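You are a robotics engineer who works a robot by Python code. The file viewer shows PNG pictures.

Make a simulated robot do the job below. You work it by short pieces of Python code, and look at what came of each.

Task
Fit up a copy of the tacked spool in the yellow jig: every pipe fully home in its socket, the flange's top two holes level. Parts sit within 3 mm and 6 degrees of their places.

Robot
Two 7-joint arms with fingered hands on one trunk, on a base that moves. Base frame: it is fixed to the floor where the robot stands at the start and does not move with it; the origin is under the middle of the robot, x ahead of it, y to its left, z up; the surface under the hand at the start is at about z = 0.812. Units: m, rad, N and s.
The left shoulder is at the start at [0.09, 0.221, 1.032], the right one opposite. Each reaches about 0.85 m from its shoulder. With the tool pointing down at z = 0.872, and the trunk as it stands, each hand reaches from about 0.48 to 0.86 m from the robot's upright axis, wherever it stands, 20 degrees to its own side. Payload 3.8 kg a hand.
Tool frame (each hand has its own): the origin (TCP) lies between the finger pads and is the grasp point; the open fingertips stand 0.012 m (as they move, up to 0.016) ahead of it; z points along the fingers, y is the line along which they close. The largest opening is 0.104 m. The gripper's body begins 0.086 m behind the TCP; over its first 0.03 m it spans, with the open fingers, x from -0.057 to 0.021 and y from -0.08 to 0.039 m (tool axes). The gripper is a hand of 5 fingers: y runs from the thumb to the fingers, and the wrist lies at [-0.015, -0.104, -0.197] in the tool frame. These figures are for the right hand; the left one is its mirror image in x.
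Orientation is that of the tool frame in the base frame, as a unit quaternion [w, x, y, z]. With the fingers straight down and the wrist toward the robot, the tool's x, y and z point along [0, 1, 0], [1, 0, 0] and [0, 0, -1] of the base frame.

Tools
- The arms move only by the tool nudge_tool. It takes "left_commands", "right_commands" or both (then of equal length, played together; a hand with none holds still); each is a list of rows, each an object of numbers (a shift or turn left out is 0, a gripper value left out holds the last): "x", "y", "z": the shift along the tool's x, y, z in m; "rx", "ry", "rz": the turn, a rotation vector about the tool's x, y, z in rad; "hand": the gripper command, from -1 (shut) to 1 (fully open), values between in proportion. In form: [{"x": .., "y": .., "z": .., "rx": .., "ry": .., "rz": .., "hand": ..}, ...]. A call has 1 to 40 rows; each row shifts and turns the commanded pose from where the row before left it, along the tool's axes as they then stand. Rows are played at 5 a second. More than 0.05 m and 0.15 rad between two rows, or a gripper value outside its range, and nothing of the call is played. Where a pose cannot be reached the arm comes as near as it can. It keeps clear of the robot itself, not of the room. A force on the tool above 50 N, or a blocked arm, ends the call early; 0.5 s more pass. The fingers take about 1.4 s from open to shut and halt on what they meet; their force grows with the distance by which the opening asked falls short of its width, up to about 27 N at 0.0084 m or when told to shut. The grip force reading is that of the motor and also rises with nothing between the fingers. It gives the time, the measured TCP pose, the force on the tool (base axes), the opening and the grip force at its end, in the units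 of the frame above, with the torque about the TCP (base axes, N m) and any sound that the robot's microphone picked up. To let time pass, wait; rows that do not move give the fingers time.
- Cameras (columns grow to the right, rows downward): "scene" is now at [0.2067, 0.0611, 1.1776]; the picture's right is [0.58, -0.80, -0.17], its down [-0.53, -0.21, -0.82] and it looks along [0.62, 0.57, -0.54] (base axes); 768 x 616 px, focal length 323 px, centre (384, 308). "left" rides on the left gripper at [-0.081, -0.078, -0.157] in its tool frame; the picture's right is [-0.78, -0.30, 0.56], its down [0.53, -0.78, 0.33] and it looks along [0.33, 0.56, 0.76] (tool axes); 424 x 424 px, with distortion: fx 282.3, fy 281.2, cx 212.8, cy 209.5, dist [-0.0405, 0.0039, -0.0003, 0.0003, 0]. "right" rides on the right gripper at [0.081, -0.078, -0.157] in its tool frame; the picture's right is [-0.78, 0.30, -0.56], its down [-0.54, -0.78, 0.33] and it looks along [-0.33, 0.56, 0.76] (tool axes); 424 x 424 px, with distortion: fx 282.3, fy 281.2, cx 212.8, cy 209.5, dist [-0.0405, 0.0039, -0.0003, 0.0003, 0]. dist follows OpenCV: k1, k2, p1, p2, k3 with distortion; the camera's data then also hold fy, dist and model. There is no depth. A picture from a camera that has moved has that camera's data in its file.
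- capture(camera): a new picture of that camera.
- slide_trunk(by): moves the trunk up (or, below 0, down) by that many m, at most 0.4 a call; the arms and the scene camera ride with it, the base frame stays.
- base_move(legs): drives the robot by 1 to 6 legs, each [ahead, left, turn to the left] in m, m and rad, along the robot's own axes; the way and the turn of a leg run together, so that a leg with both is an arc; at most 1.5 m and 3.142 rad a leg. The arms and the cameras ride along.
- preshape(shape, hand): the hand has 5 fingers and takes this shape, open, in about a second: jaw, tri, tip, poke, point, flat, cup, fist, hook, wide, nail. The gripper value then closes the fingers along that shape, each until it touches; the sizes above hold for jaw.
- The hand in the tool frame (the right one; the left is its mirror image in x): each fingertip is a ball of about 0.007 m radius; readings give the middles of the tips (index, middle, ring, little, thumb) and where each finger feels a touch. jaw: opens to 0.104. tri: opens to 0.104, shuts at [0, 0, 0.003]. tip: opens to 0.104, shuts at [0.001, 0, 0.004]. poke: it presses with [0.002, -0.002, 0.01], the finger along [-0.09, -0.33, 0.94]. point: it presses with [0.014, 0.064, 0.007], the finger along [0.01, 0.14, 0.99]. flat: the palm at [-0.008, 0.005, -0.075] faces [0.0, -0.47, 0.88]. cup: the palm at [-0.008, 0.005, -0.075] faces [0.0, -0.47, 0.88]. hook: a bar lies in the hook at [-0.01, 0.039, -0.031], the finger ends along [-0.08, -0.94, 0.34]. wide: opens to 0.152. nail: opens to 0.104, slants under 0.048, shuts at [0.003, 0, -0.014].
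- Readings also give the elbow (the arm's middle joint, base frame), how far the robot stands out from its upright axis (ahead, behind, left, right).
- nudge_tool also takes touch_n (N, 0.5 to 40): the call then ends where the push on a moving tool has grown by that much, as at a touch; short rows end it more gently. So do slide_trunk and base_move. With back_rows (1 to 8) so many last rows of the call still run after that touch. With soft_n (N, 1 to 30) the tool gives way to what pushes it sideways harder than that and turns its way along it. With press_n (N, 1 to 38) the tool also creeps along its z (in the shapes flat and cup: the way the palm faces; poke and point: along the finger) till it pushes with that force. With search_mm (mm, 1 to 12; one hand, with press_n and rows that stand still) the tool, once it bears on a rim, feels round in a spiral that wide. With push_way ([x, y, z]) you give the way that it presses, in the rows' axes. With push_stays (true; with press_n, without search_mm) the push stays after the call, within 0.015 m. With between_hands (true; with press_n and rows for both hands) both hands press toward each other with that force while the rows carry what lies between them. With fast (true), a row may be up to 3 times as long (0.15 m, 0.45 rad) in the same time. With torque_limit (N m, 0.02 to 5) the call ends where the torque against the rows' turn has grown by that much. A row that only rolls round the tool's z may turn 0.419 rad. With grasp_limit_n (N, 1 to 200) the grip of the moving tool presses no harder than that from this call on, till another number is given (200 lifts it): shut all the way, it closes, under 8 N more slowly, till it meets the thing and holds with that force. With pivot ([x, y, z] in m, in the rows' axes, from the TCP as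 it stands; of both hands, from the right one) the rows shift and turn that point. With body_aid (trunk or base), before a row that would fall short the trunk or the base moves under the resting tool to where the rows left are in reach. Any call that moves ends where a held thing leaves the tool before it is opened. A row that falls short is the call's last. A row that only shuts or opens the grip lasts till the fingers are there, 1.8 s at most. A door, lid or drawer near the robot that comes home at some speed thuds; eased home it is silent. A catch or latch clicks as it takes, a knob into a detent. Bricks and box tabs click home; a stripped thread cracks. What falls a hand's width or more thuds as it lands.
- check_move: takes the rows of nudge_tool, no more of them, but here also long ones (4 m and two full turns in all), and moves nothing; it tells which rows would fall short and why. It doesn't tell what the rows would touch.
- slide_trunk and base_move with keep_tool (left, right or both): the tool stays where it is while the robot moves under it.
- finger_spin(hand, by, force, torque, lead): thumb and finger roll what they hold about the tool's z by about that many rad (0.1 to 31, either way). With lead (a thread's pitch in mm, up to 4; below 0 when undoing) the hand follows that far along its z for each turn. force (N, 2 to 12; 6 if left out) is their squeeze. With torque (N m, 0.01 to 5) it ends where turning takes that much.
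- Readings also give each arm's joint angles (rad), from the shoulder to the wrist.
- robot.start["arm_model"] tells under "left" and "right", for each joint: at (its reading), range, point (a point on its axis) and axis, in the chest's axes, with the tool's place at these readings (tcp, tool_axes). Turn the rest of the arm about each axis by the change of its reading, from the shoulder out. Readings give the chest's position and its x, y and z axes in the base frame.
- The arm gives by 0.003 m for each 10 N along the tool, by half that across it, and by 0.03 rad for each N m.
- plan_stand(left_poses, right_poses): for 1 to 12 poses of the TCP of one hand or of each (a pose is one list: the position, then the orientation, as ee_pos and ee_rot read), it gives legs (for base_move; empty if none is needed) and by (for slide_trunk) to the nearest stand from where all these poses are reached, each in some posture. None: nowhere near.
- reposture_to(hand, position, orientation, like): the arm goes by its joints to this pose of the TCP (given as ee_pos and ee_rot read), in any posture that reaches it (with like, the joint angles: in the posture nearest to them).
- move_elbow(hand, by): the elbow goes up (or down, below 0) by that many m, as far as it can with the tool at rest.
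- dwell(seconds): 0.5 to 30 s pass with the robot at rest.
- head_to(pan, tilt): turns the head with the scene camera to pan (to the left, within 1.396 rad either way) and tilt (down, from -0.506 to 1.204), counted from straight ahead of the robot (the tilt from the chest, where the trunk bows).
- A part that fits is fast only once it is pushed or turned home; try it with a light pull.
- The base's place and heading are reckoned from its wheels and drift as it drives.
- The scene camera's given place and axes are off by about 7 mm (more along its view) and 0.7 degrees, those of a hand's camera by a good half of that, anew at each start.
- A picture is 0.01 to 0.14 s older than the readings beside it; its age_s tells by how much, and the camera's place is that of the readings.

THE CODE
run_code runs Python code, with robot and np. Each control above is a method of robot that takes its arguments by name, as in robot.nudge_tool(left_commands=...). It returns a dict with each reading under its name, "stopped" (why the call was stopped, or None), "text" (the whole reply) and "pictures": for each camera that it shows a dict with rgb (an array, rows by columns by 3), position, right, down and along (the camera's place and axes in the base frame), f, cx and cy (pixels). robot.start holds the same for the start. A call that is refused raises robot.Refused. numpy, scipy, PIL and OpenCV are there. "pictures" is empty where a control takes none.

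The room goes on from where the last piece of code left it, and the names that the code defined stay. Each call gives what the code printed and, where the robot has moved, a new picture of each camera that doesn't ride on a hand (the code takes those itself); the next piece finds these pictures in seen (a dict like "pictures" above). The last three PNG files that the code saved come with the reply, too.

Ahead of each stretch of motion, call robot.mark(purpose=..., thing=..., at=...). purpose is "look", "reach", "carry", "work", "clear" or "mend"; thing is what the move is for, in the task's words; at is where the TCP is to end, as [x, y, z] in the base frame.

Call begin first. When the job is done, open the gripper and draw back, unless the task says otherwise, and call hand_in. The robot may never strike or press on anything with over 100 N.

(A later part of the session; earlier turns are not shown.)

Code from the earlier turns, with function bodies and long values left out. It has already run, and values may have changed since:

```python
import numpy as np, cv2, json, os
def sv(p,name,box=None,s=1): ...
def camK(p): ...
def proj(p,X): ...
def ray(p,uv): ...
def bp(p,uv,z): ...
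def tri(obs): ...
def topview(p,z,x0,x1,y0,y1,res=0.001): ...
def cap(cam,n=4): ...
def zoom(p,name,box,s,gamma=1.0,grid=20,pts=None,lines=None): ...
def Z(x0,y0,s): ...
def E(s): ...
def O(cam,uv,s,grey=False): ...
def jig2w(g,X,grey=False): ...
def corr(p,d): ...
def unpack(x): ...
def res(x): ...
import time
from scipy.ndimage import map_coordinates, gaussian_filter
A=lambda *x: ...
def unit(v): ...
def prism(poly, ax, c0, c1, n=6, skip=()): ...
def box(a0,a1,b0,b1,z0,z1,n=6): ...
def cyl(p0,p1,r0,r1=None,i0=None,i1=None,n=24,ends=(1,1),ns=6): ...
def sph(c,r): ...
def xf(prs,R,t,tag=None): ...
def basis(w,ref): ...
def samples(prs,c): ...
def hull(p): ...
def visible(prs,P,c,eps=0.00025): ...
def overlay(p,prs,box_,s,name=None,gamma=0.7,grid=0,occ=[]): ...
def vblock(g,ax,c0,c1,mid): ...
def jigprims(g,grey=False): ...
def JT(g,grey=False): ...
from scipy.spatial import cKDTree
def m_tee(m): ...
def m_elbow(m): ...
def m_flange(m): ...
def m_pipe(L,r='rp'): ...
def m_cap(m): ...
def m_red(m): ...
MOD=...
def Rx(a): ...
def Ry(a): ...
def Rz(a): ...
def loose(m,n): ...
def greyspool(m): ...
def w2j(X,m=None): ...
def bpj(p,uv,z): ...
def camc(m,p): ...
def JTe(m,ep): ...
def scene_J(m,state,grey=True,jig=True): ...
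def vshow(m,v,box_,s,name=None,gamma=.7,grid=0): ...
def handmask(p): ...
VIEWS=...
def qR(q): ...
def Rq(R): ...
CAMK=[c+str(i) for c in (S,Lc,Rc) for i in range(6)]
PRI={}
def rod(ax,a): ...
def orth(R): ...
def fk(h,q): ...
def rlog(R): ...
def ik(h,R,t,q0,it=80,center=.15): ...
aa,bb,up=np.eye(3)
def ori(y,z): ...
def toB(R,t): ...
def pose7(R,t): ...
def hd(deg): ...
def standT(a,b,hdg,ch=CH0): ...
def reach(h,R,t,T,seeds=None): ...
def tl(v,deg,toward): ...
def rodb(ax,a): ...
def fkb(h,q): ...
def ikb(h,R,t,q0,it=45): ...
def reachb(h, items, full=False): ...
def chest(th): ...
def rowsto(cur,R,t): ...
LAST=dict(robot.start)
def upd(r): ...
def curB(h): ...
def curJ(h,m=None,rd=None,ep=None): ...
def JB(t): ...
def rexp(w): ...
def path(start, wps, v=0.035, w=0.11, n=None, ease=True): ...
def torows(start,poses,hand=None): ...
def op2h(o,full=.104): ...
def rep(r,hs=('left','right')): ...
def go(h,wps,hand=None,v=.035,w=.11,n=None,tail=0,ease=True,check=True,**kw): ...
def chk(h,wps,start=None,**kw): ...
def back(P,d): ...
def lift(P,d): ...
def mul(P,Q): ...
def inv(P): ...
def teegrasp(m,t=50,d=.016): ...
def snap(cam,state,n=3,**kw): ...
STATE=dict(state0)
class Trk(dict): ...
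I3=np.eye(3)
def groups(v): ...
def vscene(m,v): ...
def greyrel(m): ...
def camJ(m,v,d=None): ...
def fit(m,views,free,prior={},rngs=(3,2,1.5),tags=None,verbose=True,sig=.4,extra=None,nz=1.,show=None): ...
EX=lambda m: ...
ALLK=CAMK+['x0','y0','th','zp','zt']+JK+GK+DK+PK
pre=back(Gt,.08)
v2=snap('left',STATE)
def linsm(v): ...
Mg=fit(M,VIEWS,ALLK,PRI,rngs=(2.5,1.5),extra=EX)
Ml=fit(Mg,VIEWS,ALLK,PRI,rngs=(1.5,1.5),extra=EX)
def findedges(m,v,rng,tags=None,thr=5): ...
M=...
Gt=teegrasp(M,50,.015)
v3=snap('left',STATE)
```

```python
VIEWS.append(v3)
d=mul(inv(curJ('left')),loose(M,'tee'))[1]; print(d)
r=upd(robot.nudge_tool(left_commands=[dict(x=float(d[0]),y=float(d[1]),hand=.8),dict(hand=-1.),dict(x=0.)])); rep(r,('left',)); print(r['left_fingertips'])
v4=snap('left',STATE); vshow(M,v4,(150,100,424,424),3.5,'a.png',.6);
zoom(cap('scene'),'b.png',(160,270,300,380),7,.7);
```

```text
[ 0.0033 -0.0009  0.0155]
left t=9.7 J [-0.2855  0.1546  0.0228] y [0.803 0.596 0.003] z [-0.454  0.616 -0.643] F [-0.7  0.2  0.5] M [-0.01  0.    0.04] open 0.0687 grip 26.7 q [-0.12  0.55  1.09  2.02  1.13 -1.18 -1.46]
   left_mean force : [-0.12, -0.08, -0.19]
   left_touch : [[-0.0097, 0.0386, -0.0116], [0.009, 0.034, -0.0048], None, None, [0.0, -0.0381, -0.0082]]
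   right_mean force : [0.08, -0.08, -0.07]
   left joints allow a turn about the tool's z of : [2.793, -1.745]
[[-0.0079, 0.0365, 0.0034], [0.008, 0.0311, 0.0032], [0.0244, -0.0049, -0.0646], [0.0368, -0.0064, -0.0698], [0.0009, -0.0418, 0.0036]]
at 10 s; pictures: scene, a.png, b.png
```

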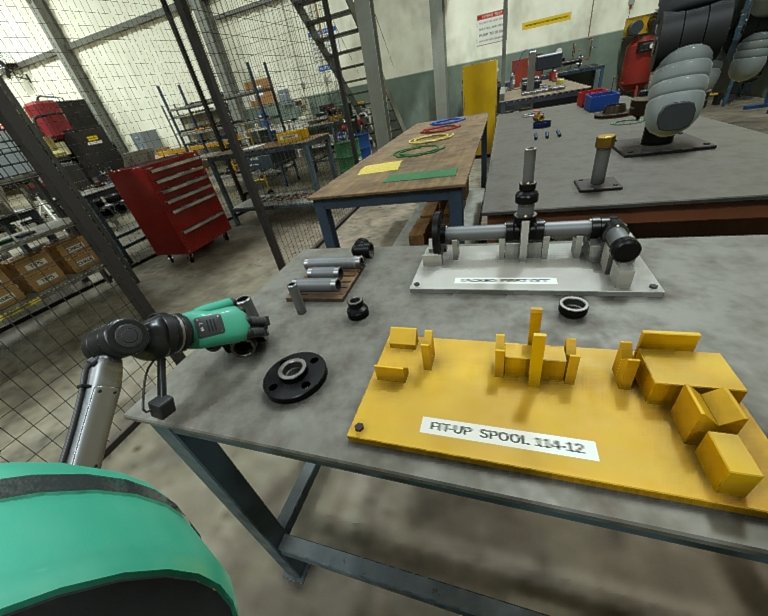

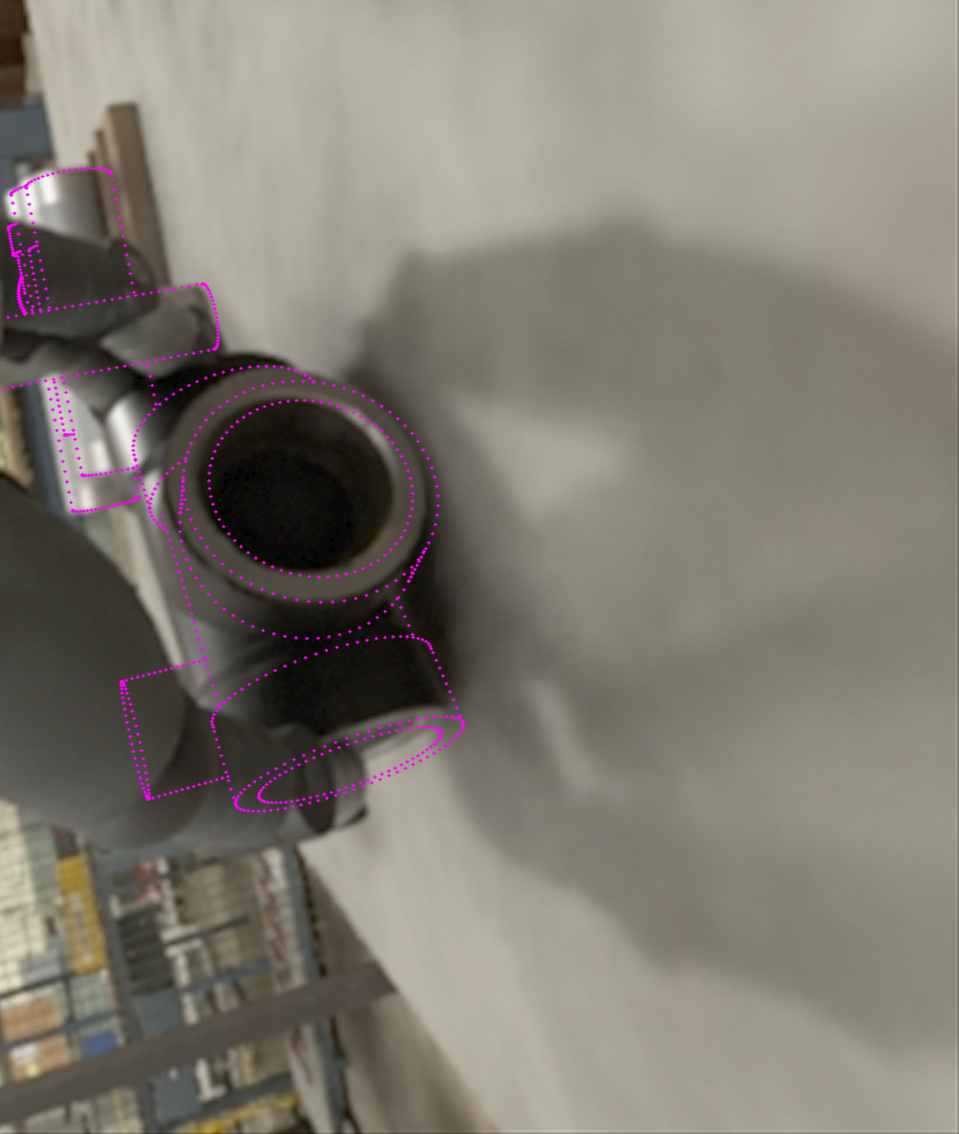

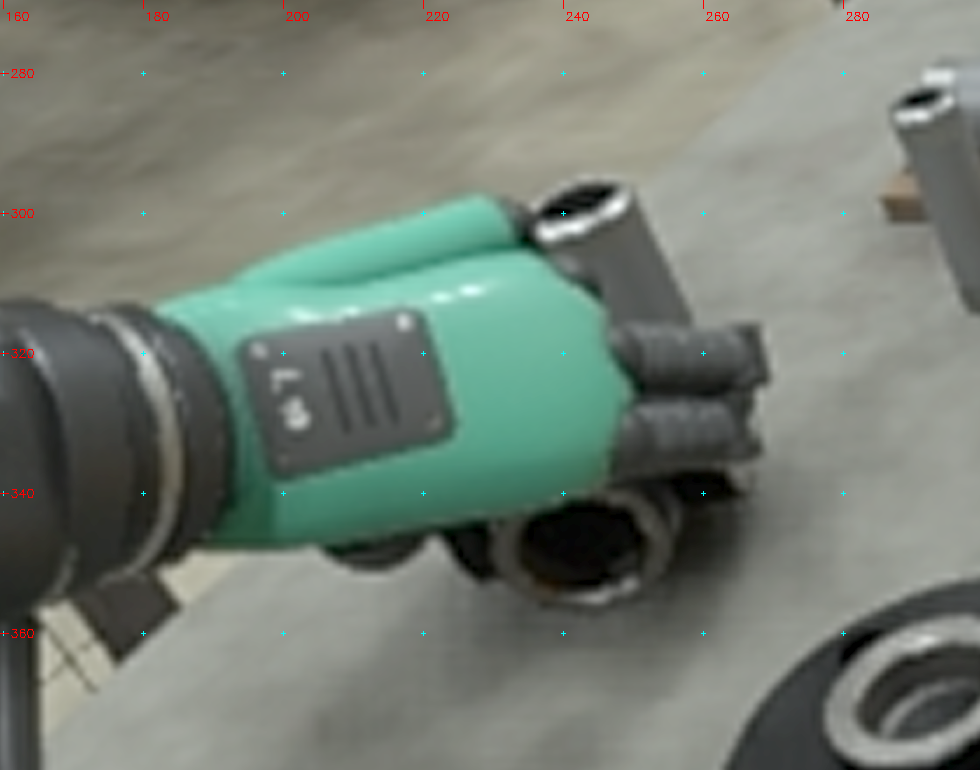

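```python
def sethold(m,n,H):
    m[n+'_Hq']=Rq(H[0])
    for k,x in zip('xyz',H[1]): m[n+'_h'+k]=float(x); m[n+'_hr'+k]=0.
def holdf(n,Rb): return lambda m:(rexp([m[n+'_hrx'],m[n+'_hry'],m[n+'_hrz']])@Rb,A(m[n+'_hx'],m[n+'_hy'],m[n+'_hz']))
def HK(n): return [n+'_h'+k for k in('x','y','z','rx','ry','rz')]
def take(h,n,pose=None,H=None):
    H=H or mul(inv(curJ(h)),pose or loose(M,n)); sethold(M,n,H); STATE[n]=(h,holdf(n,H[0]))
def inhand(n): return STATE[n][1](M)
def partJ(n):
    f=STATE[n]
    return loose(M,n) if f is None else mul(curJ(f[0]),f[1](M)) if isinstance(f,tuple) else f(M)
take('left','tee')
v4['state']=dict(STATE)
M=fit(M,[v4],HK('tee'),rngs=(6,4,2,1.5),tags=['tee'],nz=.01); print(partJ('tee'))
robot.mark(purpose='carry',thing='tee',at=JB([M['ta'],M['bc']+.01,.072]))
c=curJ('left'); r=go('left',[(c[0],c[1]+A(.005,0,.05))],v=.02)
v5=snap('left',STATE); M=fit(M,[v5],HK('tee'),rngs=(6,4,2,1.5),tags=['tee'],nz=.01); print(partJ('tee'),LAST['left_fingertips'])
vshow(M,v5,(150,130,350,380),4.5,'a.png',.5);
```

```text
n [40] median px 0.21 nuisance [0.0]
tee_hx=-0.0016(1.0) tee_hy=0.0039(1.2) tee_hz=0.0159(2.3) tee_hrx=-0.0153(23.2) tee_hry=-0.0467(38.4) tee_hrz=0.0495(28.2)
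(array([[ 0.8302, -0.004 ,  0.5575],
       [ 0.5568,  0.0542, -0.8289],
       [-0.0269,  0.9985,  0.0472]]), array([-0.289 ,  0.1659,  0.0113]))
left t=11.6 J [-0.2807  0.1537  0.0709] y [0.803 0.596 0.003] z [-0.454  0.616 -0.643] F [-0.4  0.3 -4.1] M [ 0.02 -0.02 -0.01] open 0.0686 grip 26.9 q [-0.1   0.64  1.14  2.05  1.15 -1.27 -1.36]
   left_touch : [[-0.0091, 0.0395, -0.0112], [0.0091, 0.0335, -0.0042], None, None, [-0.0014, -0.0382, -0.0075]]
   left joints allow a turn about the tool's z of : [2.793, -6.283]
n [50] median px 0.27 nuisance [0.0]
tee_hx=-0.0020(0.5) tee_hy=0.0054(1.1) tee_hz=0.0165(1.3) tee_hrx=0.0082(20.9) tee_hry=-0.0488(14.0) tee_hrz=0.0767(16.9)
(array([[ 0.8291,  0.024 ,  0.5585],
       [ 0.5555,  0.0766, -0.828 ],
       [-0.0627,  0.9968,  0.0502]]), array([-0.2831,  0.1661,  0.0587])) [[-0.0079, 0.0365, 0.0034], [0.008, 0.0311, 0.0032], [0.0244, -0.0049, -0.0646], [0.0365, -0.0053, -0.07], [0.0009, -0.0418, 0.0036]]
at 12 s; pictures: scene, a.png
```

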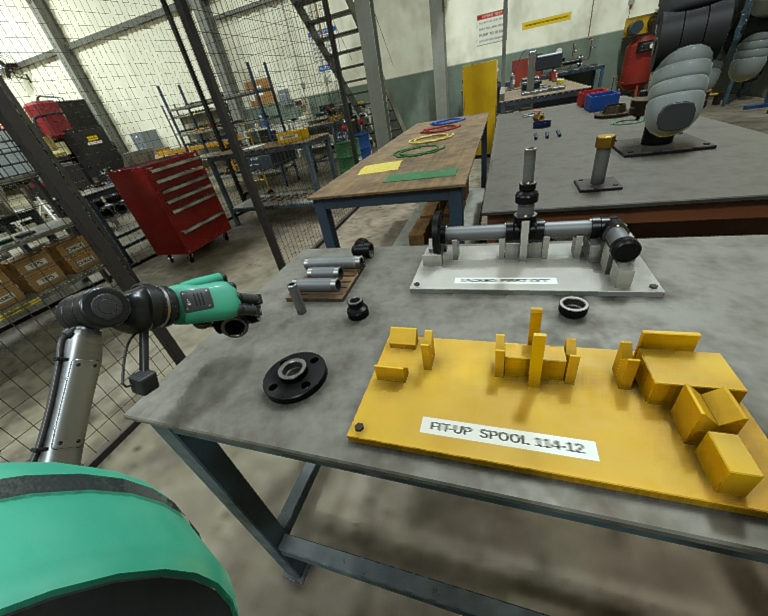

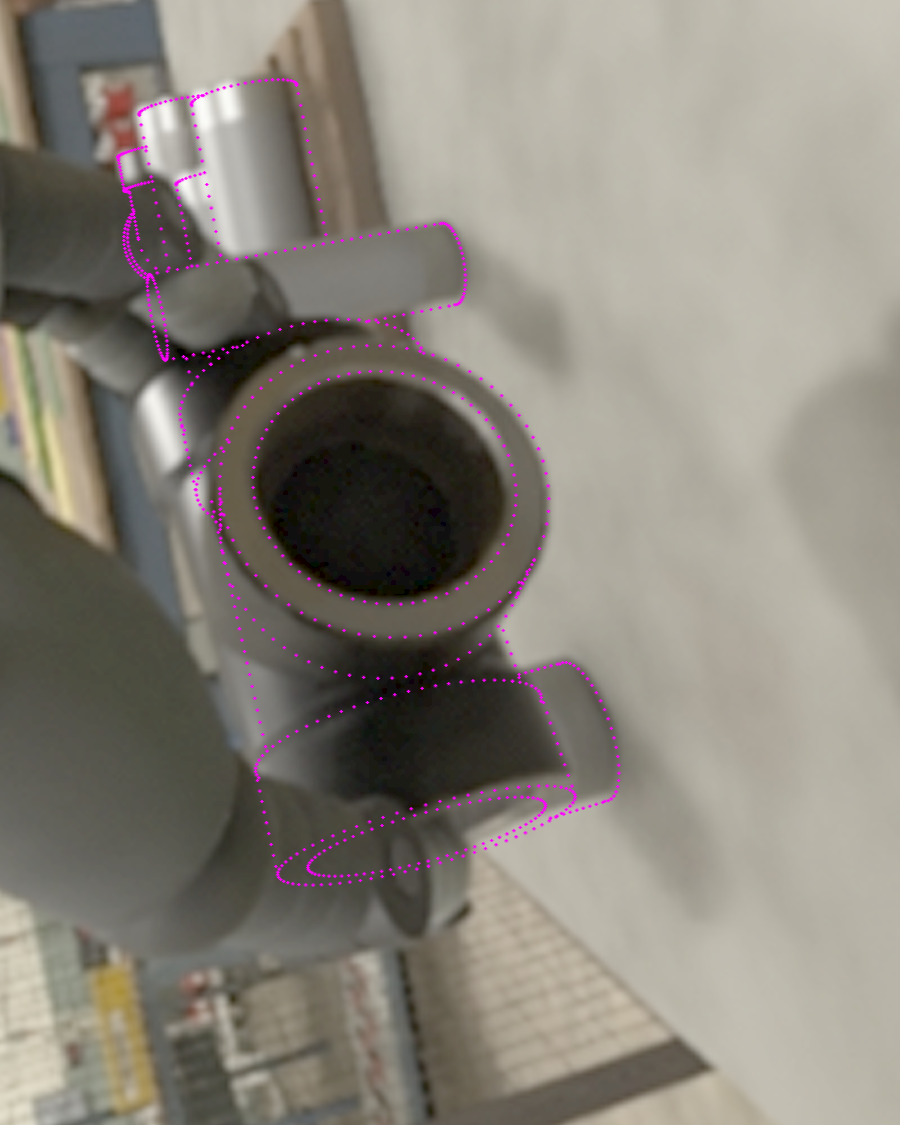

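```python
def edgescore(m,views,tags):
    s=0
    for v in views:
        e=findedges(m,v,1.5,tags); q=camJ(m,v); P=samples(vscene(m,v),q['position'])[0][e['i']]
        r=((proj(q,P)-e['t'])*e['n']).sum(1); s+=(e['w']*np.exp(-.5*(r/.6)**2)).sum()
    return s
def only(v,names,jig=False):
    w=dict(v); w['state']={n:v['state'][n] for n in names}; w['grey']=False; w['jig']=jig; return w
def multi(m,views,keys,tag,sp=.002,sr=.05,n=10,seed=0,rngs=(4,2.5,1.5),jig=False,**kw):
    rs=np.random.RandomState(seed); out=[]; tags=[tag] if isinstance(tag,str) else tag
    views=[only(v,tags,jig) for v in views]
    for i in range(n):
        mm=dict(m)
        if i:
            for k in keys: mm[k]+=rs.randn()*(sr if k.endswith(('_y','rx','ry','rz')) else sp)
        mm=fit(mm,views,keys,rngs=rngs,tags=tags,nz=.01,verbose=False,**kw); out.append((edgescore(mm,views,tags),mm))
    out.sort(key=lambda x:-x[0])
    for s,mm in out[:4]: print('%.1f'%s,np.array([mm[k] for k in keys]))
    return out[0][1]
_m=m_tee
def m_tee(m):
    pr=_m(m)
    for p in pr: p['n']=40; p['ns']=p['ns']*2
    return pr
MOD['tee']=m_tee
vs=snap('scene',STATE)
M.update(tee_hx=0,tee_hy=0,tee_hz=.012,tee_hrx=0,tee_hry=0,tee_hrz=0)
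M=multi(M,[v5,vs],HK('tee'),'tee',n=14,rngs=(6,4,2.5,1.5)); print(partJ('tee'))
vshow(M,v5,(150,130,350,380),4.5,'a.png',.5);vshow(M,vs,(200,280,280,350),10,'b.png',.5);
```

```text
75.3 [-0.0011  0.004   0.0092 -0.0841  0.0455 -0.0009]
74.7 [-0.0011  0.0041  0.0093 -0.0837  0.0442 -0.0008]
74.7 [-0.0011  0.0042  0.0094 -0.086   0.0418  0.0012]
74.3 [-0.0011  0.0041  0.0092 -0.0843  0.0438 -0.0001]
(array([[ 0.8406, -0.0189,  0.5413],
       [ 0.539 , -0.0687, -0.8395],
       [ 0.0531,  0.9975, -0.0475]]), array([-0.2812,  0.1612,  0.0641]))
at 12 s; pictures: a.png, b.png
```

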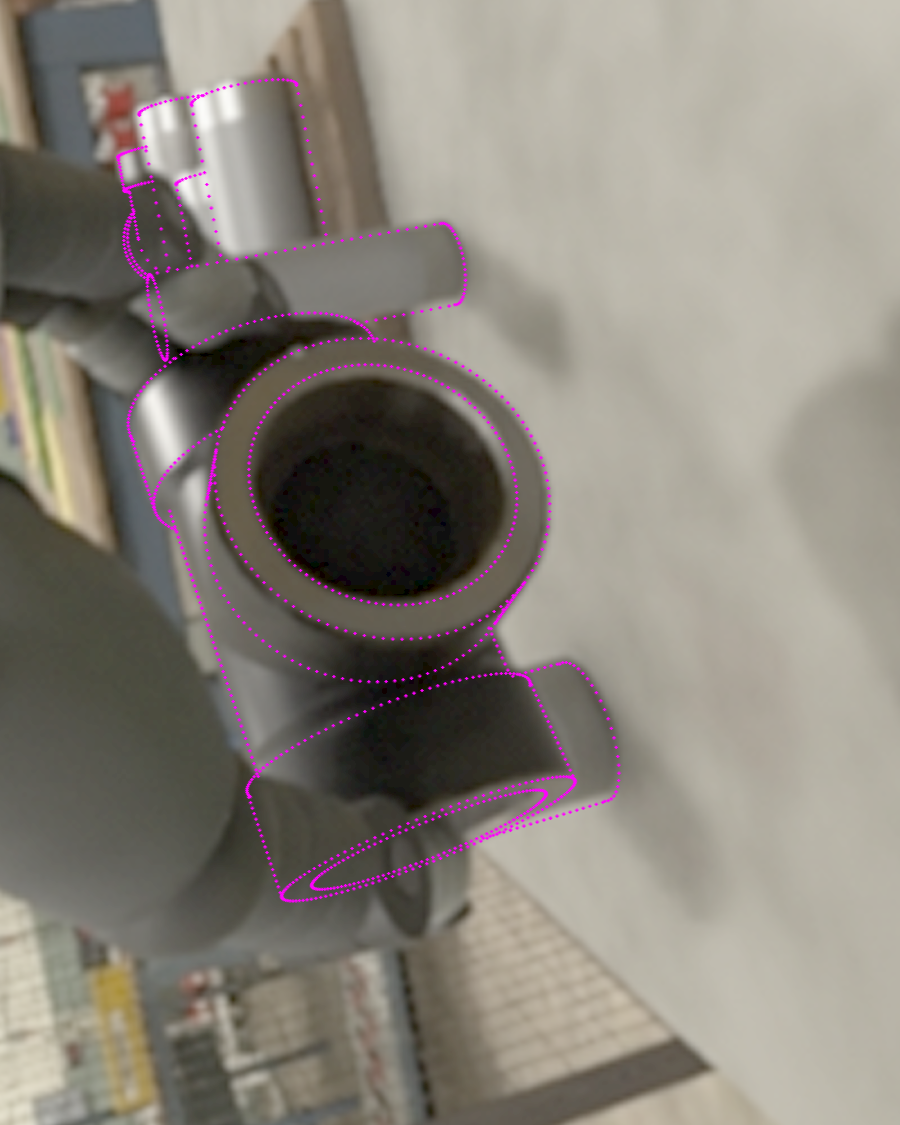

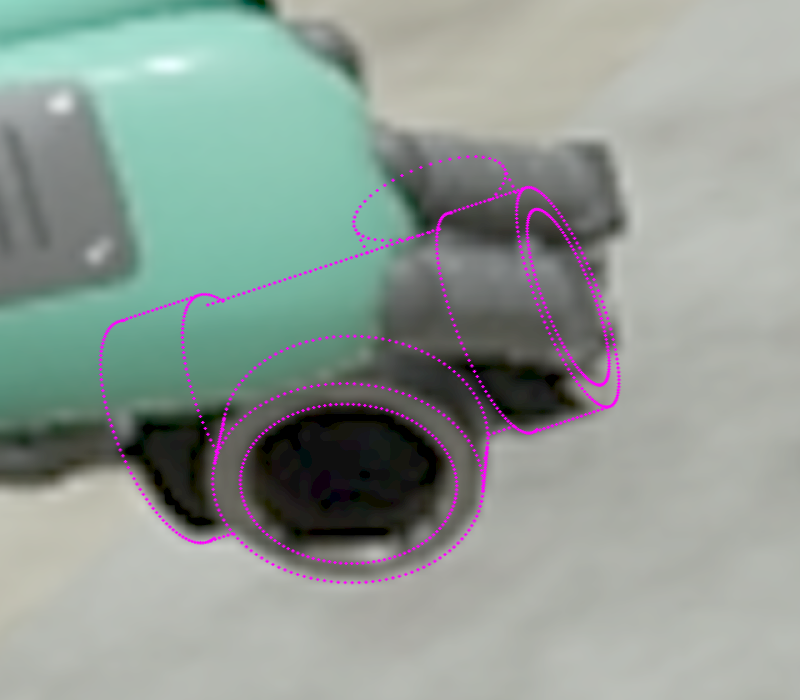

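```python
def handfor(n,P): return mul(P,inv(inhand(n)))
TEE=(I3,A(M['ta'],M['bc'],M['za']))
hov=handfor('tee',lift(TEE,.066)); print(hov)
mid=(ori(hd(25),tl(-up,8,bb)),A(-.06,.155,.135))
r=go('left',[mid,hov],v=.04,w=.12)
v6=snap('left',STATE); vs=snap('scene',STATE); vr=snap('right',STATE)
M=multi(M,[v6,vs,vr],HK('tee'),'tee',n=6,sp=.001,sr=.03,rngs=(4,2.5,1.5)); print(partJ('tee'),LAST['left_fingertips'],w2j(LAST['left_elbow']))
vshow(M,v6,(0,0,424,424),3,'a.png',.6);vshow(M,vs,(470,200,630,400),6,'b.png',.6);vshow(M,vr,(40,90,200,250),6,'c.png',.6);
```

```text
(array([[-0.0057,  0.9965, -0.084 ],
       [ 0.7356, -0.0527, -0.6754],
       [-0.6774, -0.0656, -0.7327]]), array([0.2315, 0.1569, 0.1325]))
left t=15.9 J [0.2332 0.1547 0.1295] y [ 0.996 -0.06  -0.069] z [-0.091 -0.674 -0.733] F [ 0.2  0.3 -5.1] M [ 0.04  0.01 -0.01] open 0.0673 grip 26.9 q [ 1.68  0.39 -0.86  0.78  1.92 -1.97 -0.44]
   left_touch : [[-0.0099, 0.0391, -0.0094], [0.0106, 0.0307, -0.0001], None, None, [-0.0007, -0.0372, -0.0081]]
   left joints allow a turn about the tool's z of : [0.175, -2.443]
261.9 [ 0.0012  0.003   0.0097 -0.0881  0.0935  0.0155]
261.9 [ 0.0012  0.003   0.0097 -0.088   0.0934  0.0158]
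261.7 [ 0.0012  0.003   0.0097 -0.087   0.0928  0.0151]
261.6 [ 0.0012  0.003   0.0097 -0.0876  0.0933  0.0159]
(array([[ 0.9998,  0.0182, -0.0121],
       [-0.0187,  0.9987, -0.048 ],
       [ 0.0112,  0.0482,  0.9988]]), array([0.2353, 0.1488, 0.1214])) [[-0.0083, 0.0376, 0.0039], [0.0087, 0.031, 0.0023], [0.0249, -0.004, -0.0646], [0.0367, -0.005, -0.0706], [0.0011, -0.0405, 0.0038]] [0.0002 0.0218 0.1926]
at 16 s; pictures: scene, a.png, b.png, c.png
```

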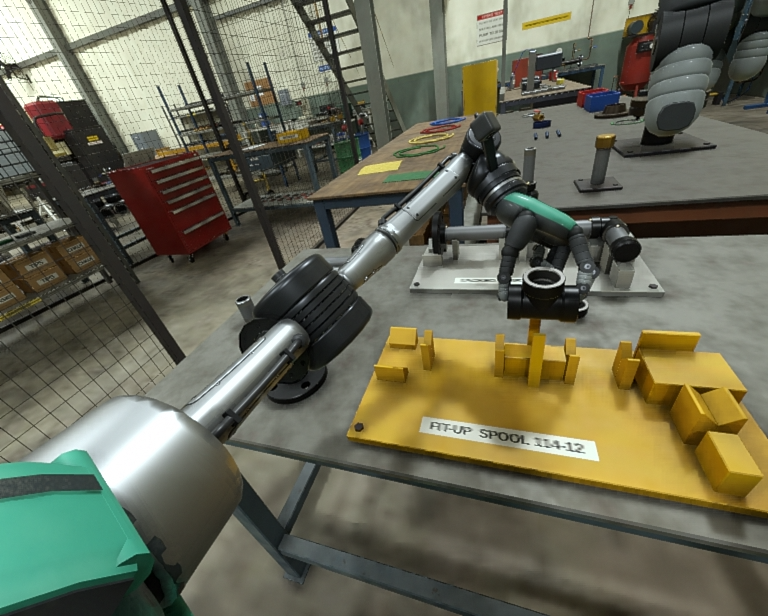

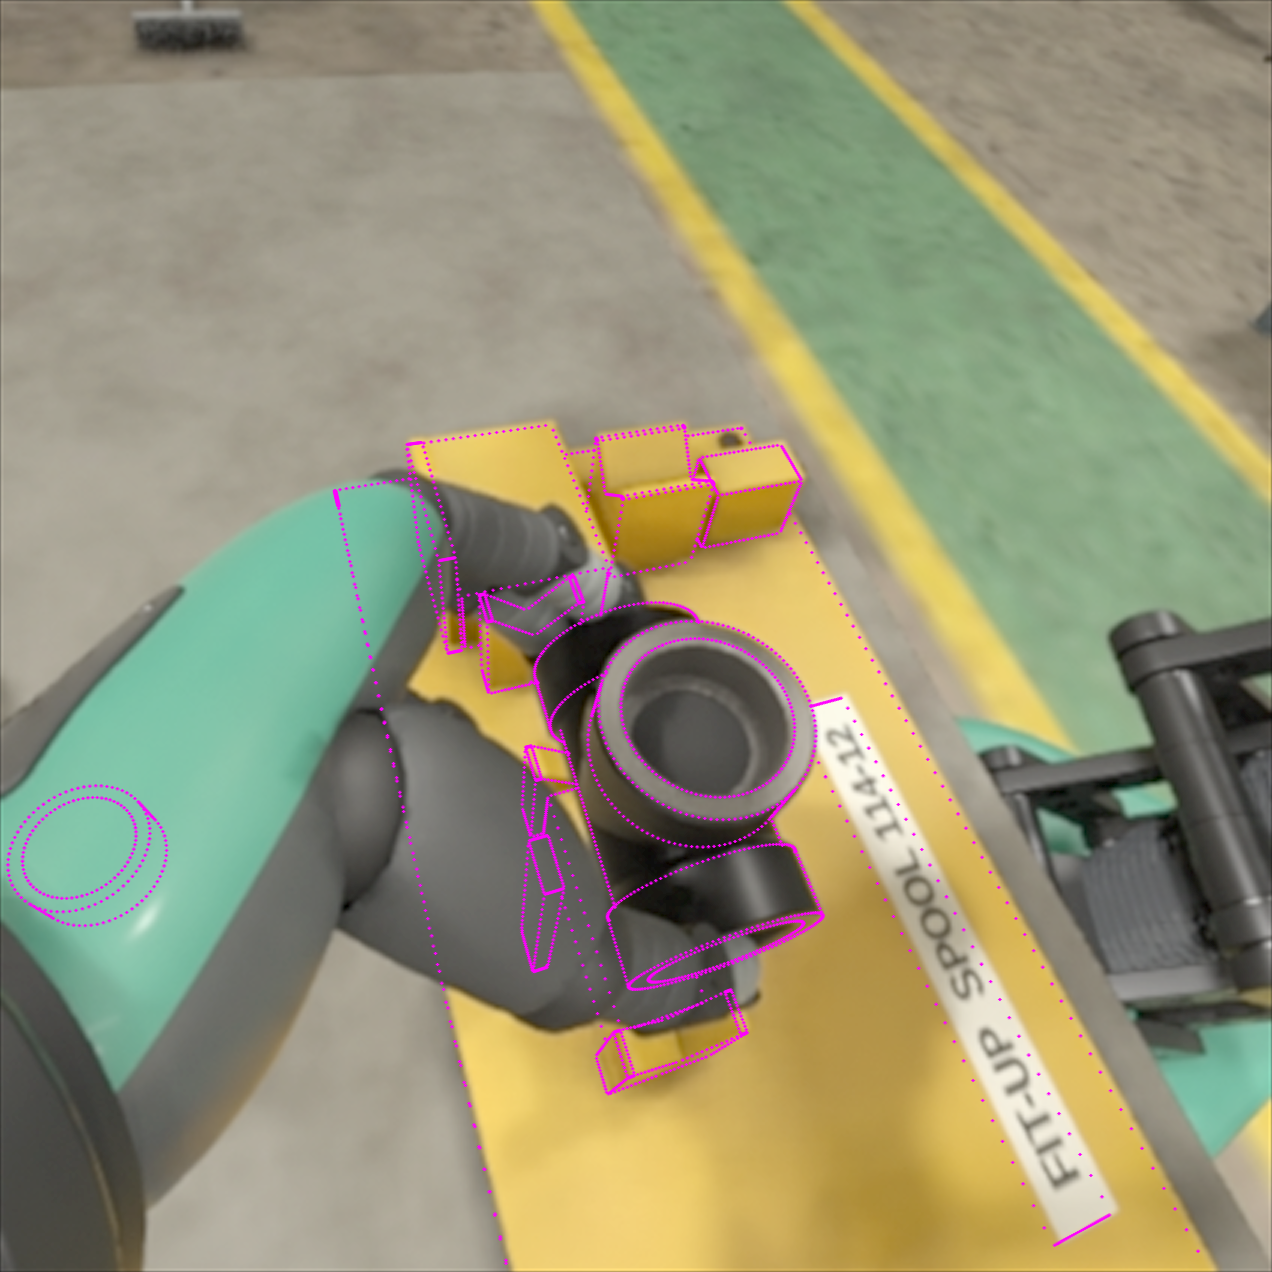

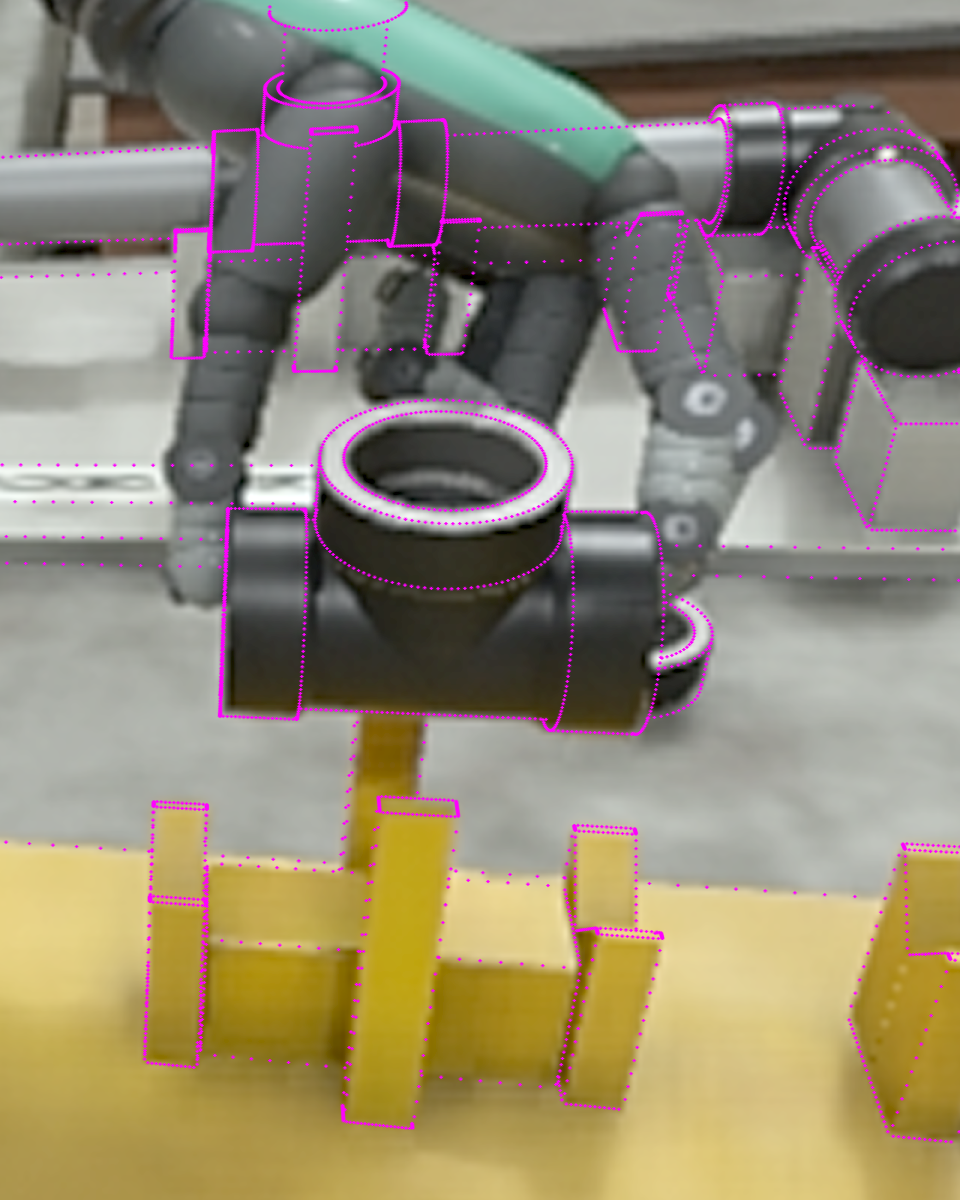

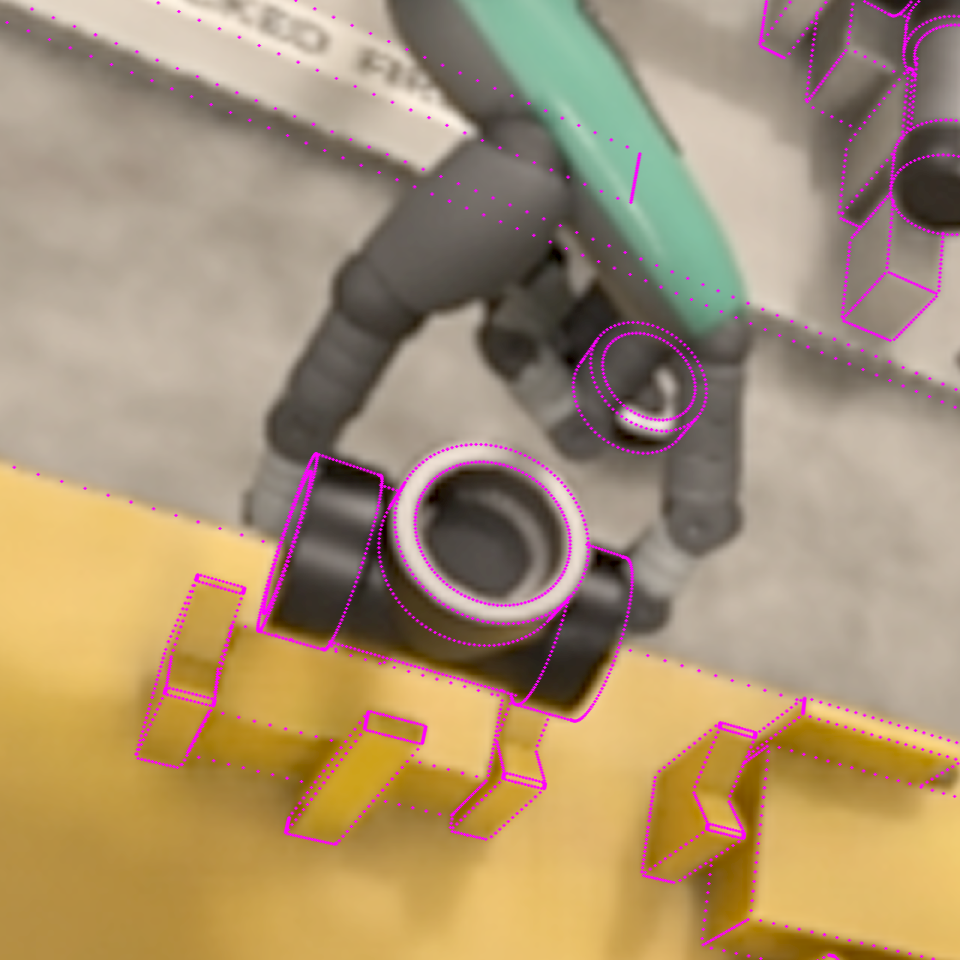

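```python
XK=[]
def keep(views,n,suf):
    h,f=views[0]['state'][n]; H=f(M); nn=n+suf; sethold(M,nn,H)
    for v in views: v['state']=dict(v['state']); v['state'][n]=(h,holdf(nn,H[0]))
    XK.extend(HK(nn))
keep([v6,vs,vr],'tee','A')
for v in(v6,vs,vr): v['tags']=['jig','tee']; v['grey']=False; v['state']={'tee':v['state']['tee']}
VIEWS+= [v6,vs,vr]
t0=time.time()
M=fit(M,VIEWS,ALLK+XK,PRI,rngs=(2,1.5),extra=EX); print(time.time()-t0)
take('left','tee',H=v6['state']['tee'][1](M)); print(partJ('tee'))
zoom(v6['p'],'a.png',(170,180,300,340),7,.6);
```

```text
n [1326, 756, 605, 578, 596, 234, 203, 595, 295] median px 0.17 nuisance [0.2, 1.4, 0.2, 1.8, 2.9, 2.4, 1.3, 0.2, 0.2]
scene0=-0.0058(0.6) scene1=-0.0014(0.5) scene2=-0.0070(0.4) scene3=-0.0124(0.8) scene4=0.0104(1.1) scene5=-0.0022(0.8) left0=-0.0013(0.4) left1=-0.0004(0.4) left2=0.0000(0.3) left3=-0.0022(0.7) left4=-0.0070(0.7) left5=-0.0084(0.8) right0=0.0029(0.8) right1=-0.0026(0.6) right2=-0.0026(0.6) right3=0.0035(1.2) right4=0.0022(1.3) right5=-0.0000(1.0) x0=0.3479(0.4) y0=0.3063(0.4) th=0.3252(1.0) zp=0.8117(0.4) zt=-0.0112(0.2) La=0.4599(0.4) Lb=0.2096(0.3) bc=0.1496(0.2) wa0=0.0107(0.2) wa1=0.0565(0.2) wb0=0.0258(0.3) wb1=0.0482(0.2) wh0=0.0114(0.3) wh1=0.0301(0.3) v1=0.0787(0.2) v2=0.1835(0.2) v3=0.2739(0.3) v4=0.3369(0.3) vt=0.0120(0.2) vw=0.0180(0.1) vh=0.0526(0.3) ta=0.2348(0.2) pw=0.0072(0.1) pb0=0.0249(0.3) pb1=0.0302(0.2) ph=0.0926(0.3) tw=0.0393(0.2) tb=0.0135(0.3) th_=0.0377(0.5) ea0=0.3606(0.4) ea1=0.4440(0.5) eb0=0.1123(0.4) eb1=0.1718(0.8) eh=0.0374(0.5) sa0=0.3600(1.0) sa1=0.4190(0.6) sb0=0.1733(0.7) sb1=0.1792(0.7) sh=0.0626(0.6) ac=0.3992(0.4) v5b0=0.0607(0.3) v5b1=0.1009(0.3) v5h0=0.0366(0.5) cw=0.0117(0.1) cb0=0.0104(0.2) cb1=0.0522(0.3) ch=0.0367(0.3) la0=0.0946(0.2) la1=0.2952(0.3) lb0=0.0226(0.2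) lb1=0.0467(0.2) pt=0.0115(0.2) gr_a=-0.0001(0.3) gr_b=0.3702(0.4) gr_y=0.0002(1.2) gla0=0.0949(0.4) gla1=0.2952(0.4) glb0=0.0230(0.5) glb1=0.0488(0.5) za=0.0603(0.2) gF=0.0377(0.2) gE=0.3992(0.5) gC=0.0375(0.9) gR=0.1264(0.5) gT=0.2274(1.0) gta=0.2345(0.3) rp=0.0166(0.1) rc=0.0221(0.1) rb=0.0207(0.1) lc=0.0235(0.2) lf=0.0386(0.1) ri=0.0178(0.1) le=0.0390(0.6) FR=0.0535(0.1) Ft=0.0147(0.2) FH=0.0266(0.2) Fh=0.0234(0.1) Fb=0.0398(0.1) Fo=0.0080(0.1) hc=0.0181(1.1) r1=0.0177(1.4) r2=0.0235(1.9) r3=0.0392(0.9) rs=0.0164(0.3) rsi=0.0111(0.6) rq=0.0107(0.2) L1=0.1586(1.1) L2=0.1139(0.8) L3=0.0828(1.5) L4=0.0521(0.8) L5=0.0772(0.7) tee_a=-0.2907(0.3) tee_b=0.1633(0.4) tee_y=0.6326(4.5) elbow_a=-0.1882(1.2) elbow_b=0.5474(2.2) elbow_y=3.1063(64.9) flange_a=-0.1344(0.1) flange_b=0.0920(0.3) flange_y=1.0153(3.1) p1_a=-0.2256(0.6) p1_b=0.4604(1.6) p1_y=0.0205(18.2) p2_a=-0.2217(0.4) p2_b=0.3523(1.1) p2_y=0.0166(20.9) p3_a=-0.2233(1.0) p3_b=0.4071(1.7) p3_y=0.0102(26.4) p4_a=-0.3465(0.7) p4_b=0.2492(1.0) p5_a=-0.2302(0.4) p5_b=0.2809(0.7) cap_a=0.3112(0.5) cap_b=0.3160(0.6) red_a=-0.0913(0.3) red_b=0.2798(0.5) zr=0.0167(0.6) teeA_hx=0.0017(0.3) teeA_hy=0.0021(0.5) teeA_hz=0.0083(0.4) teeA_hrx=-0.0013(4.7) teeA_hry=0.0062(4.3) teeA_hrz=-0.0065(4.7)
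64.96757388114929
(array([[ 0.9999,  0.0143, -0.0088],
       [-0.0148,  0.9984, -0.0549],
       [ 0.008 ,  0.055 ,  0.9985]]), array([0.2351, 0.1504, 0.1201]))
at 16 s; pictures: a.png
```

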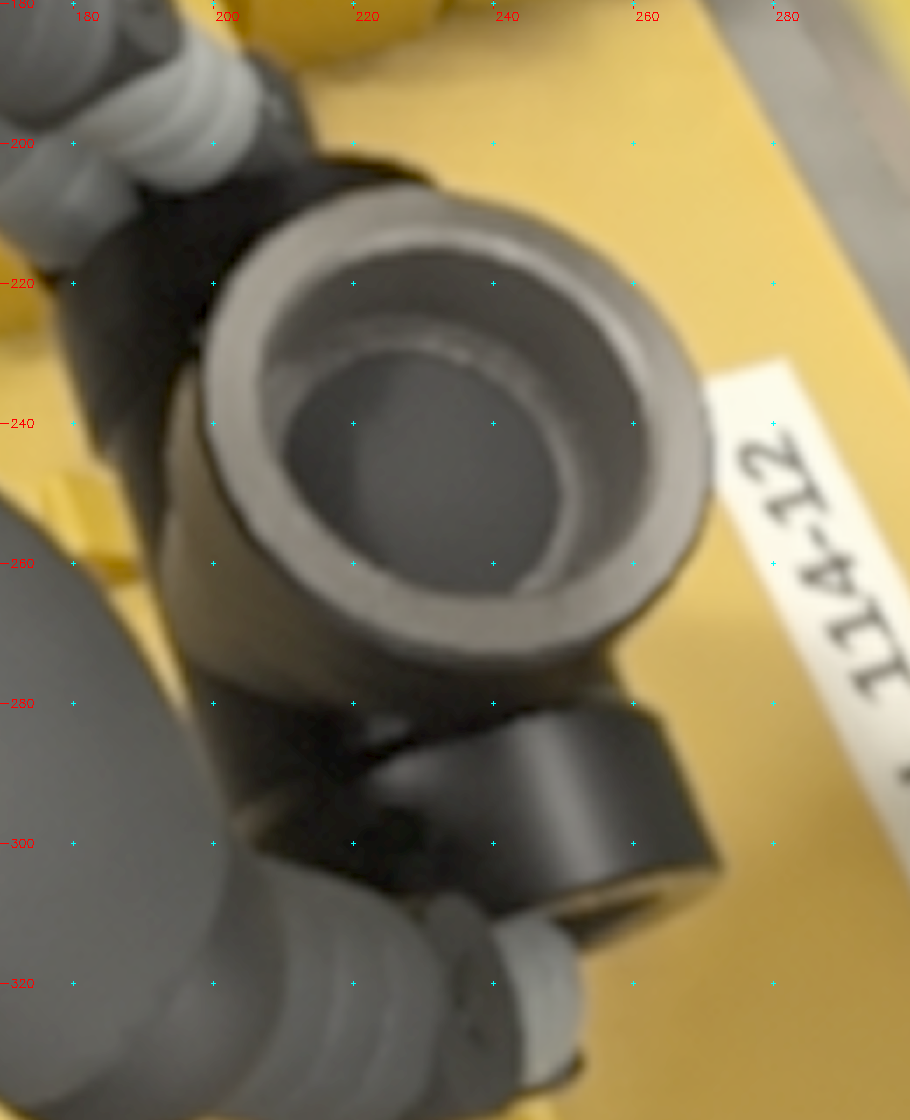

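```python
TEE=(I3,A((M['v2']+M['vt']+M['v3'])/2,M['bc'],.060))
tg=handfor('tee',lift(TEE,.013)); w1=handfor('tee',lift(TEE,.045))
r=go('left',[w1,tg],v=.008,w=.03,touch_n=6)
def look3(n,cams=('left','scene','right'),keys=None,nst=1,rngs=(3,2,1.5),sp=.001,sr=.02):
    global M
    vv=[snap(c,STATE) for c in cams]
    for v in vv:  # tie each picture to the jig first
        w=dict(v,grey=False); fit(M,[w],[],rngs=(2,1.5),tags=['jig'],verbose=False); v['nz']=w['nz']
    M=multi(M,vv,keys or HK(n),n,n=nst,rngs=rngs,sp=sp,sr=sr,jig=True); P=partJ(n); print(n,'at',P[1],'axes x',P[0][:,0],'z',P[0][:,2])
    return vv
_fit=fit
def fit(m,views,free,prior={},nz=1.,**kw):
    if nz<.1:
        # keep the view corrections as they are
        vs_=[]
        for v in views:
            w=dict(v); w['p']=dict(corr(v['p'],v.get('nz',np.zeros(6)))); w['nz']=np.zeros(6); vs_.append(w)
        return _fit(m,vs_,free,prior,nz=nz,**kw)
    return _fit(m,views,free,prior,nz=nz,**kw)
vv=look3('tee'); print([np.round(v['nz']*1000,2) for v in vv])
vshow(M,vv[0],(120,120,340,380),4,'a.png',.6);vshow(M,vv[1],(470,270,610,400),7,'b.png',.6);vshow(M,vv[2],(50,140,170,250),8,'c.png',.6);
```

```text
left t=18.4 J [0.2339 0.1552 0.0806] y [ 0.996 -0.052 -0.076] z [-0.09  -0.721 -0.687] F [ 0.2 -0.1 -5.6] M [ 0.05 -0.02  0.01] open 0.0673 grip 27.0 q [ 1.61  0.38 -0.86  0.72  1.9  -1.95 -0.49]
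   left_touch : [[-0.0106, 0.0389, -0.0086], [0.0096, 0.0305, 0.0], None, None, [0.0004, -0.0373, -0.0081]]
   left joints allow a turn about the tool's z of : [0.175, -2.443]
183.7 [ 0.0015  0.0011  0.0076 -0.0043  0.0156 -0.0114]
tee at [0.2343 0.1507 0.0742] axes x [ 0.9999  0.0092 -0.0065] z [ 0.0066 -0.0075  1.    ]
[array([ 0.12, -0.19, -0.28,  0.65,  0.74, -0.08]), array([-0.03,  0.01,  0.02, -0.06, -0.23, -0.06]), array([-0.09,  0.54, -0.07, -3.41, -0.75, -0.86])]
at 18 s; pictures: scene, a.png, b.png, c.png
```

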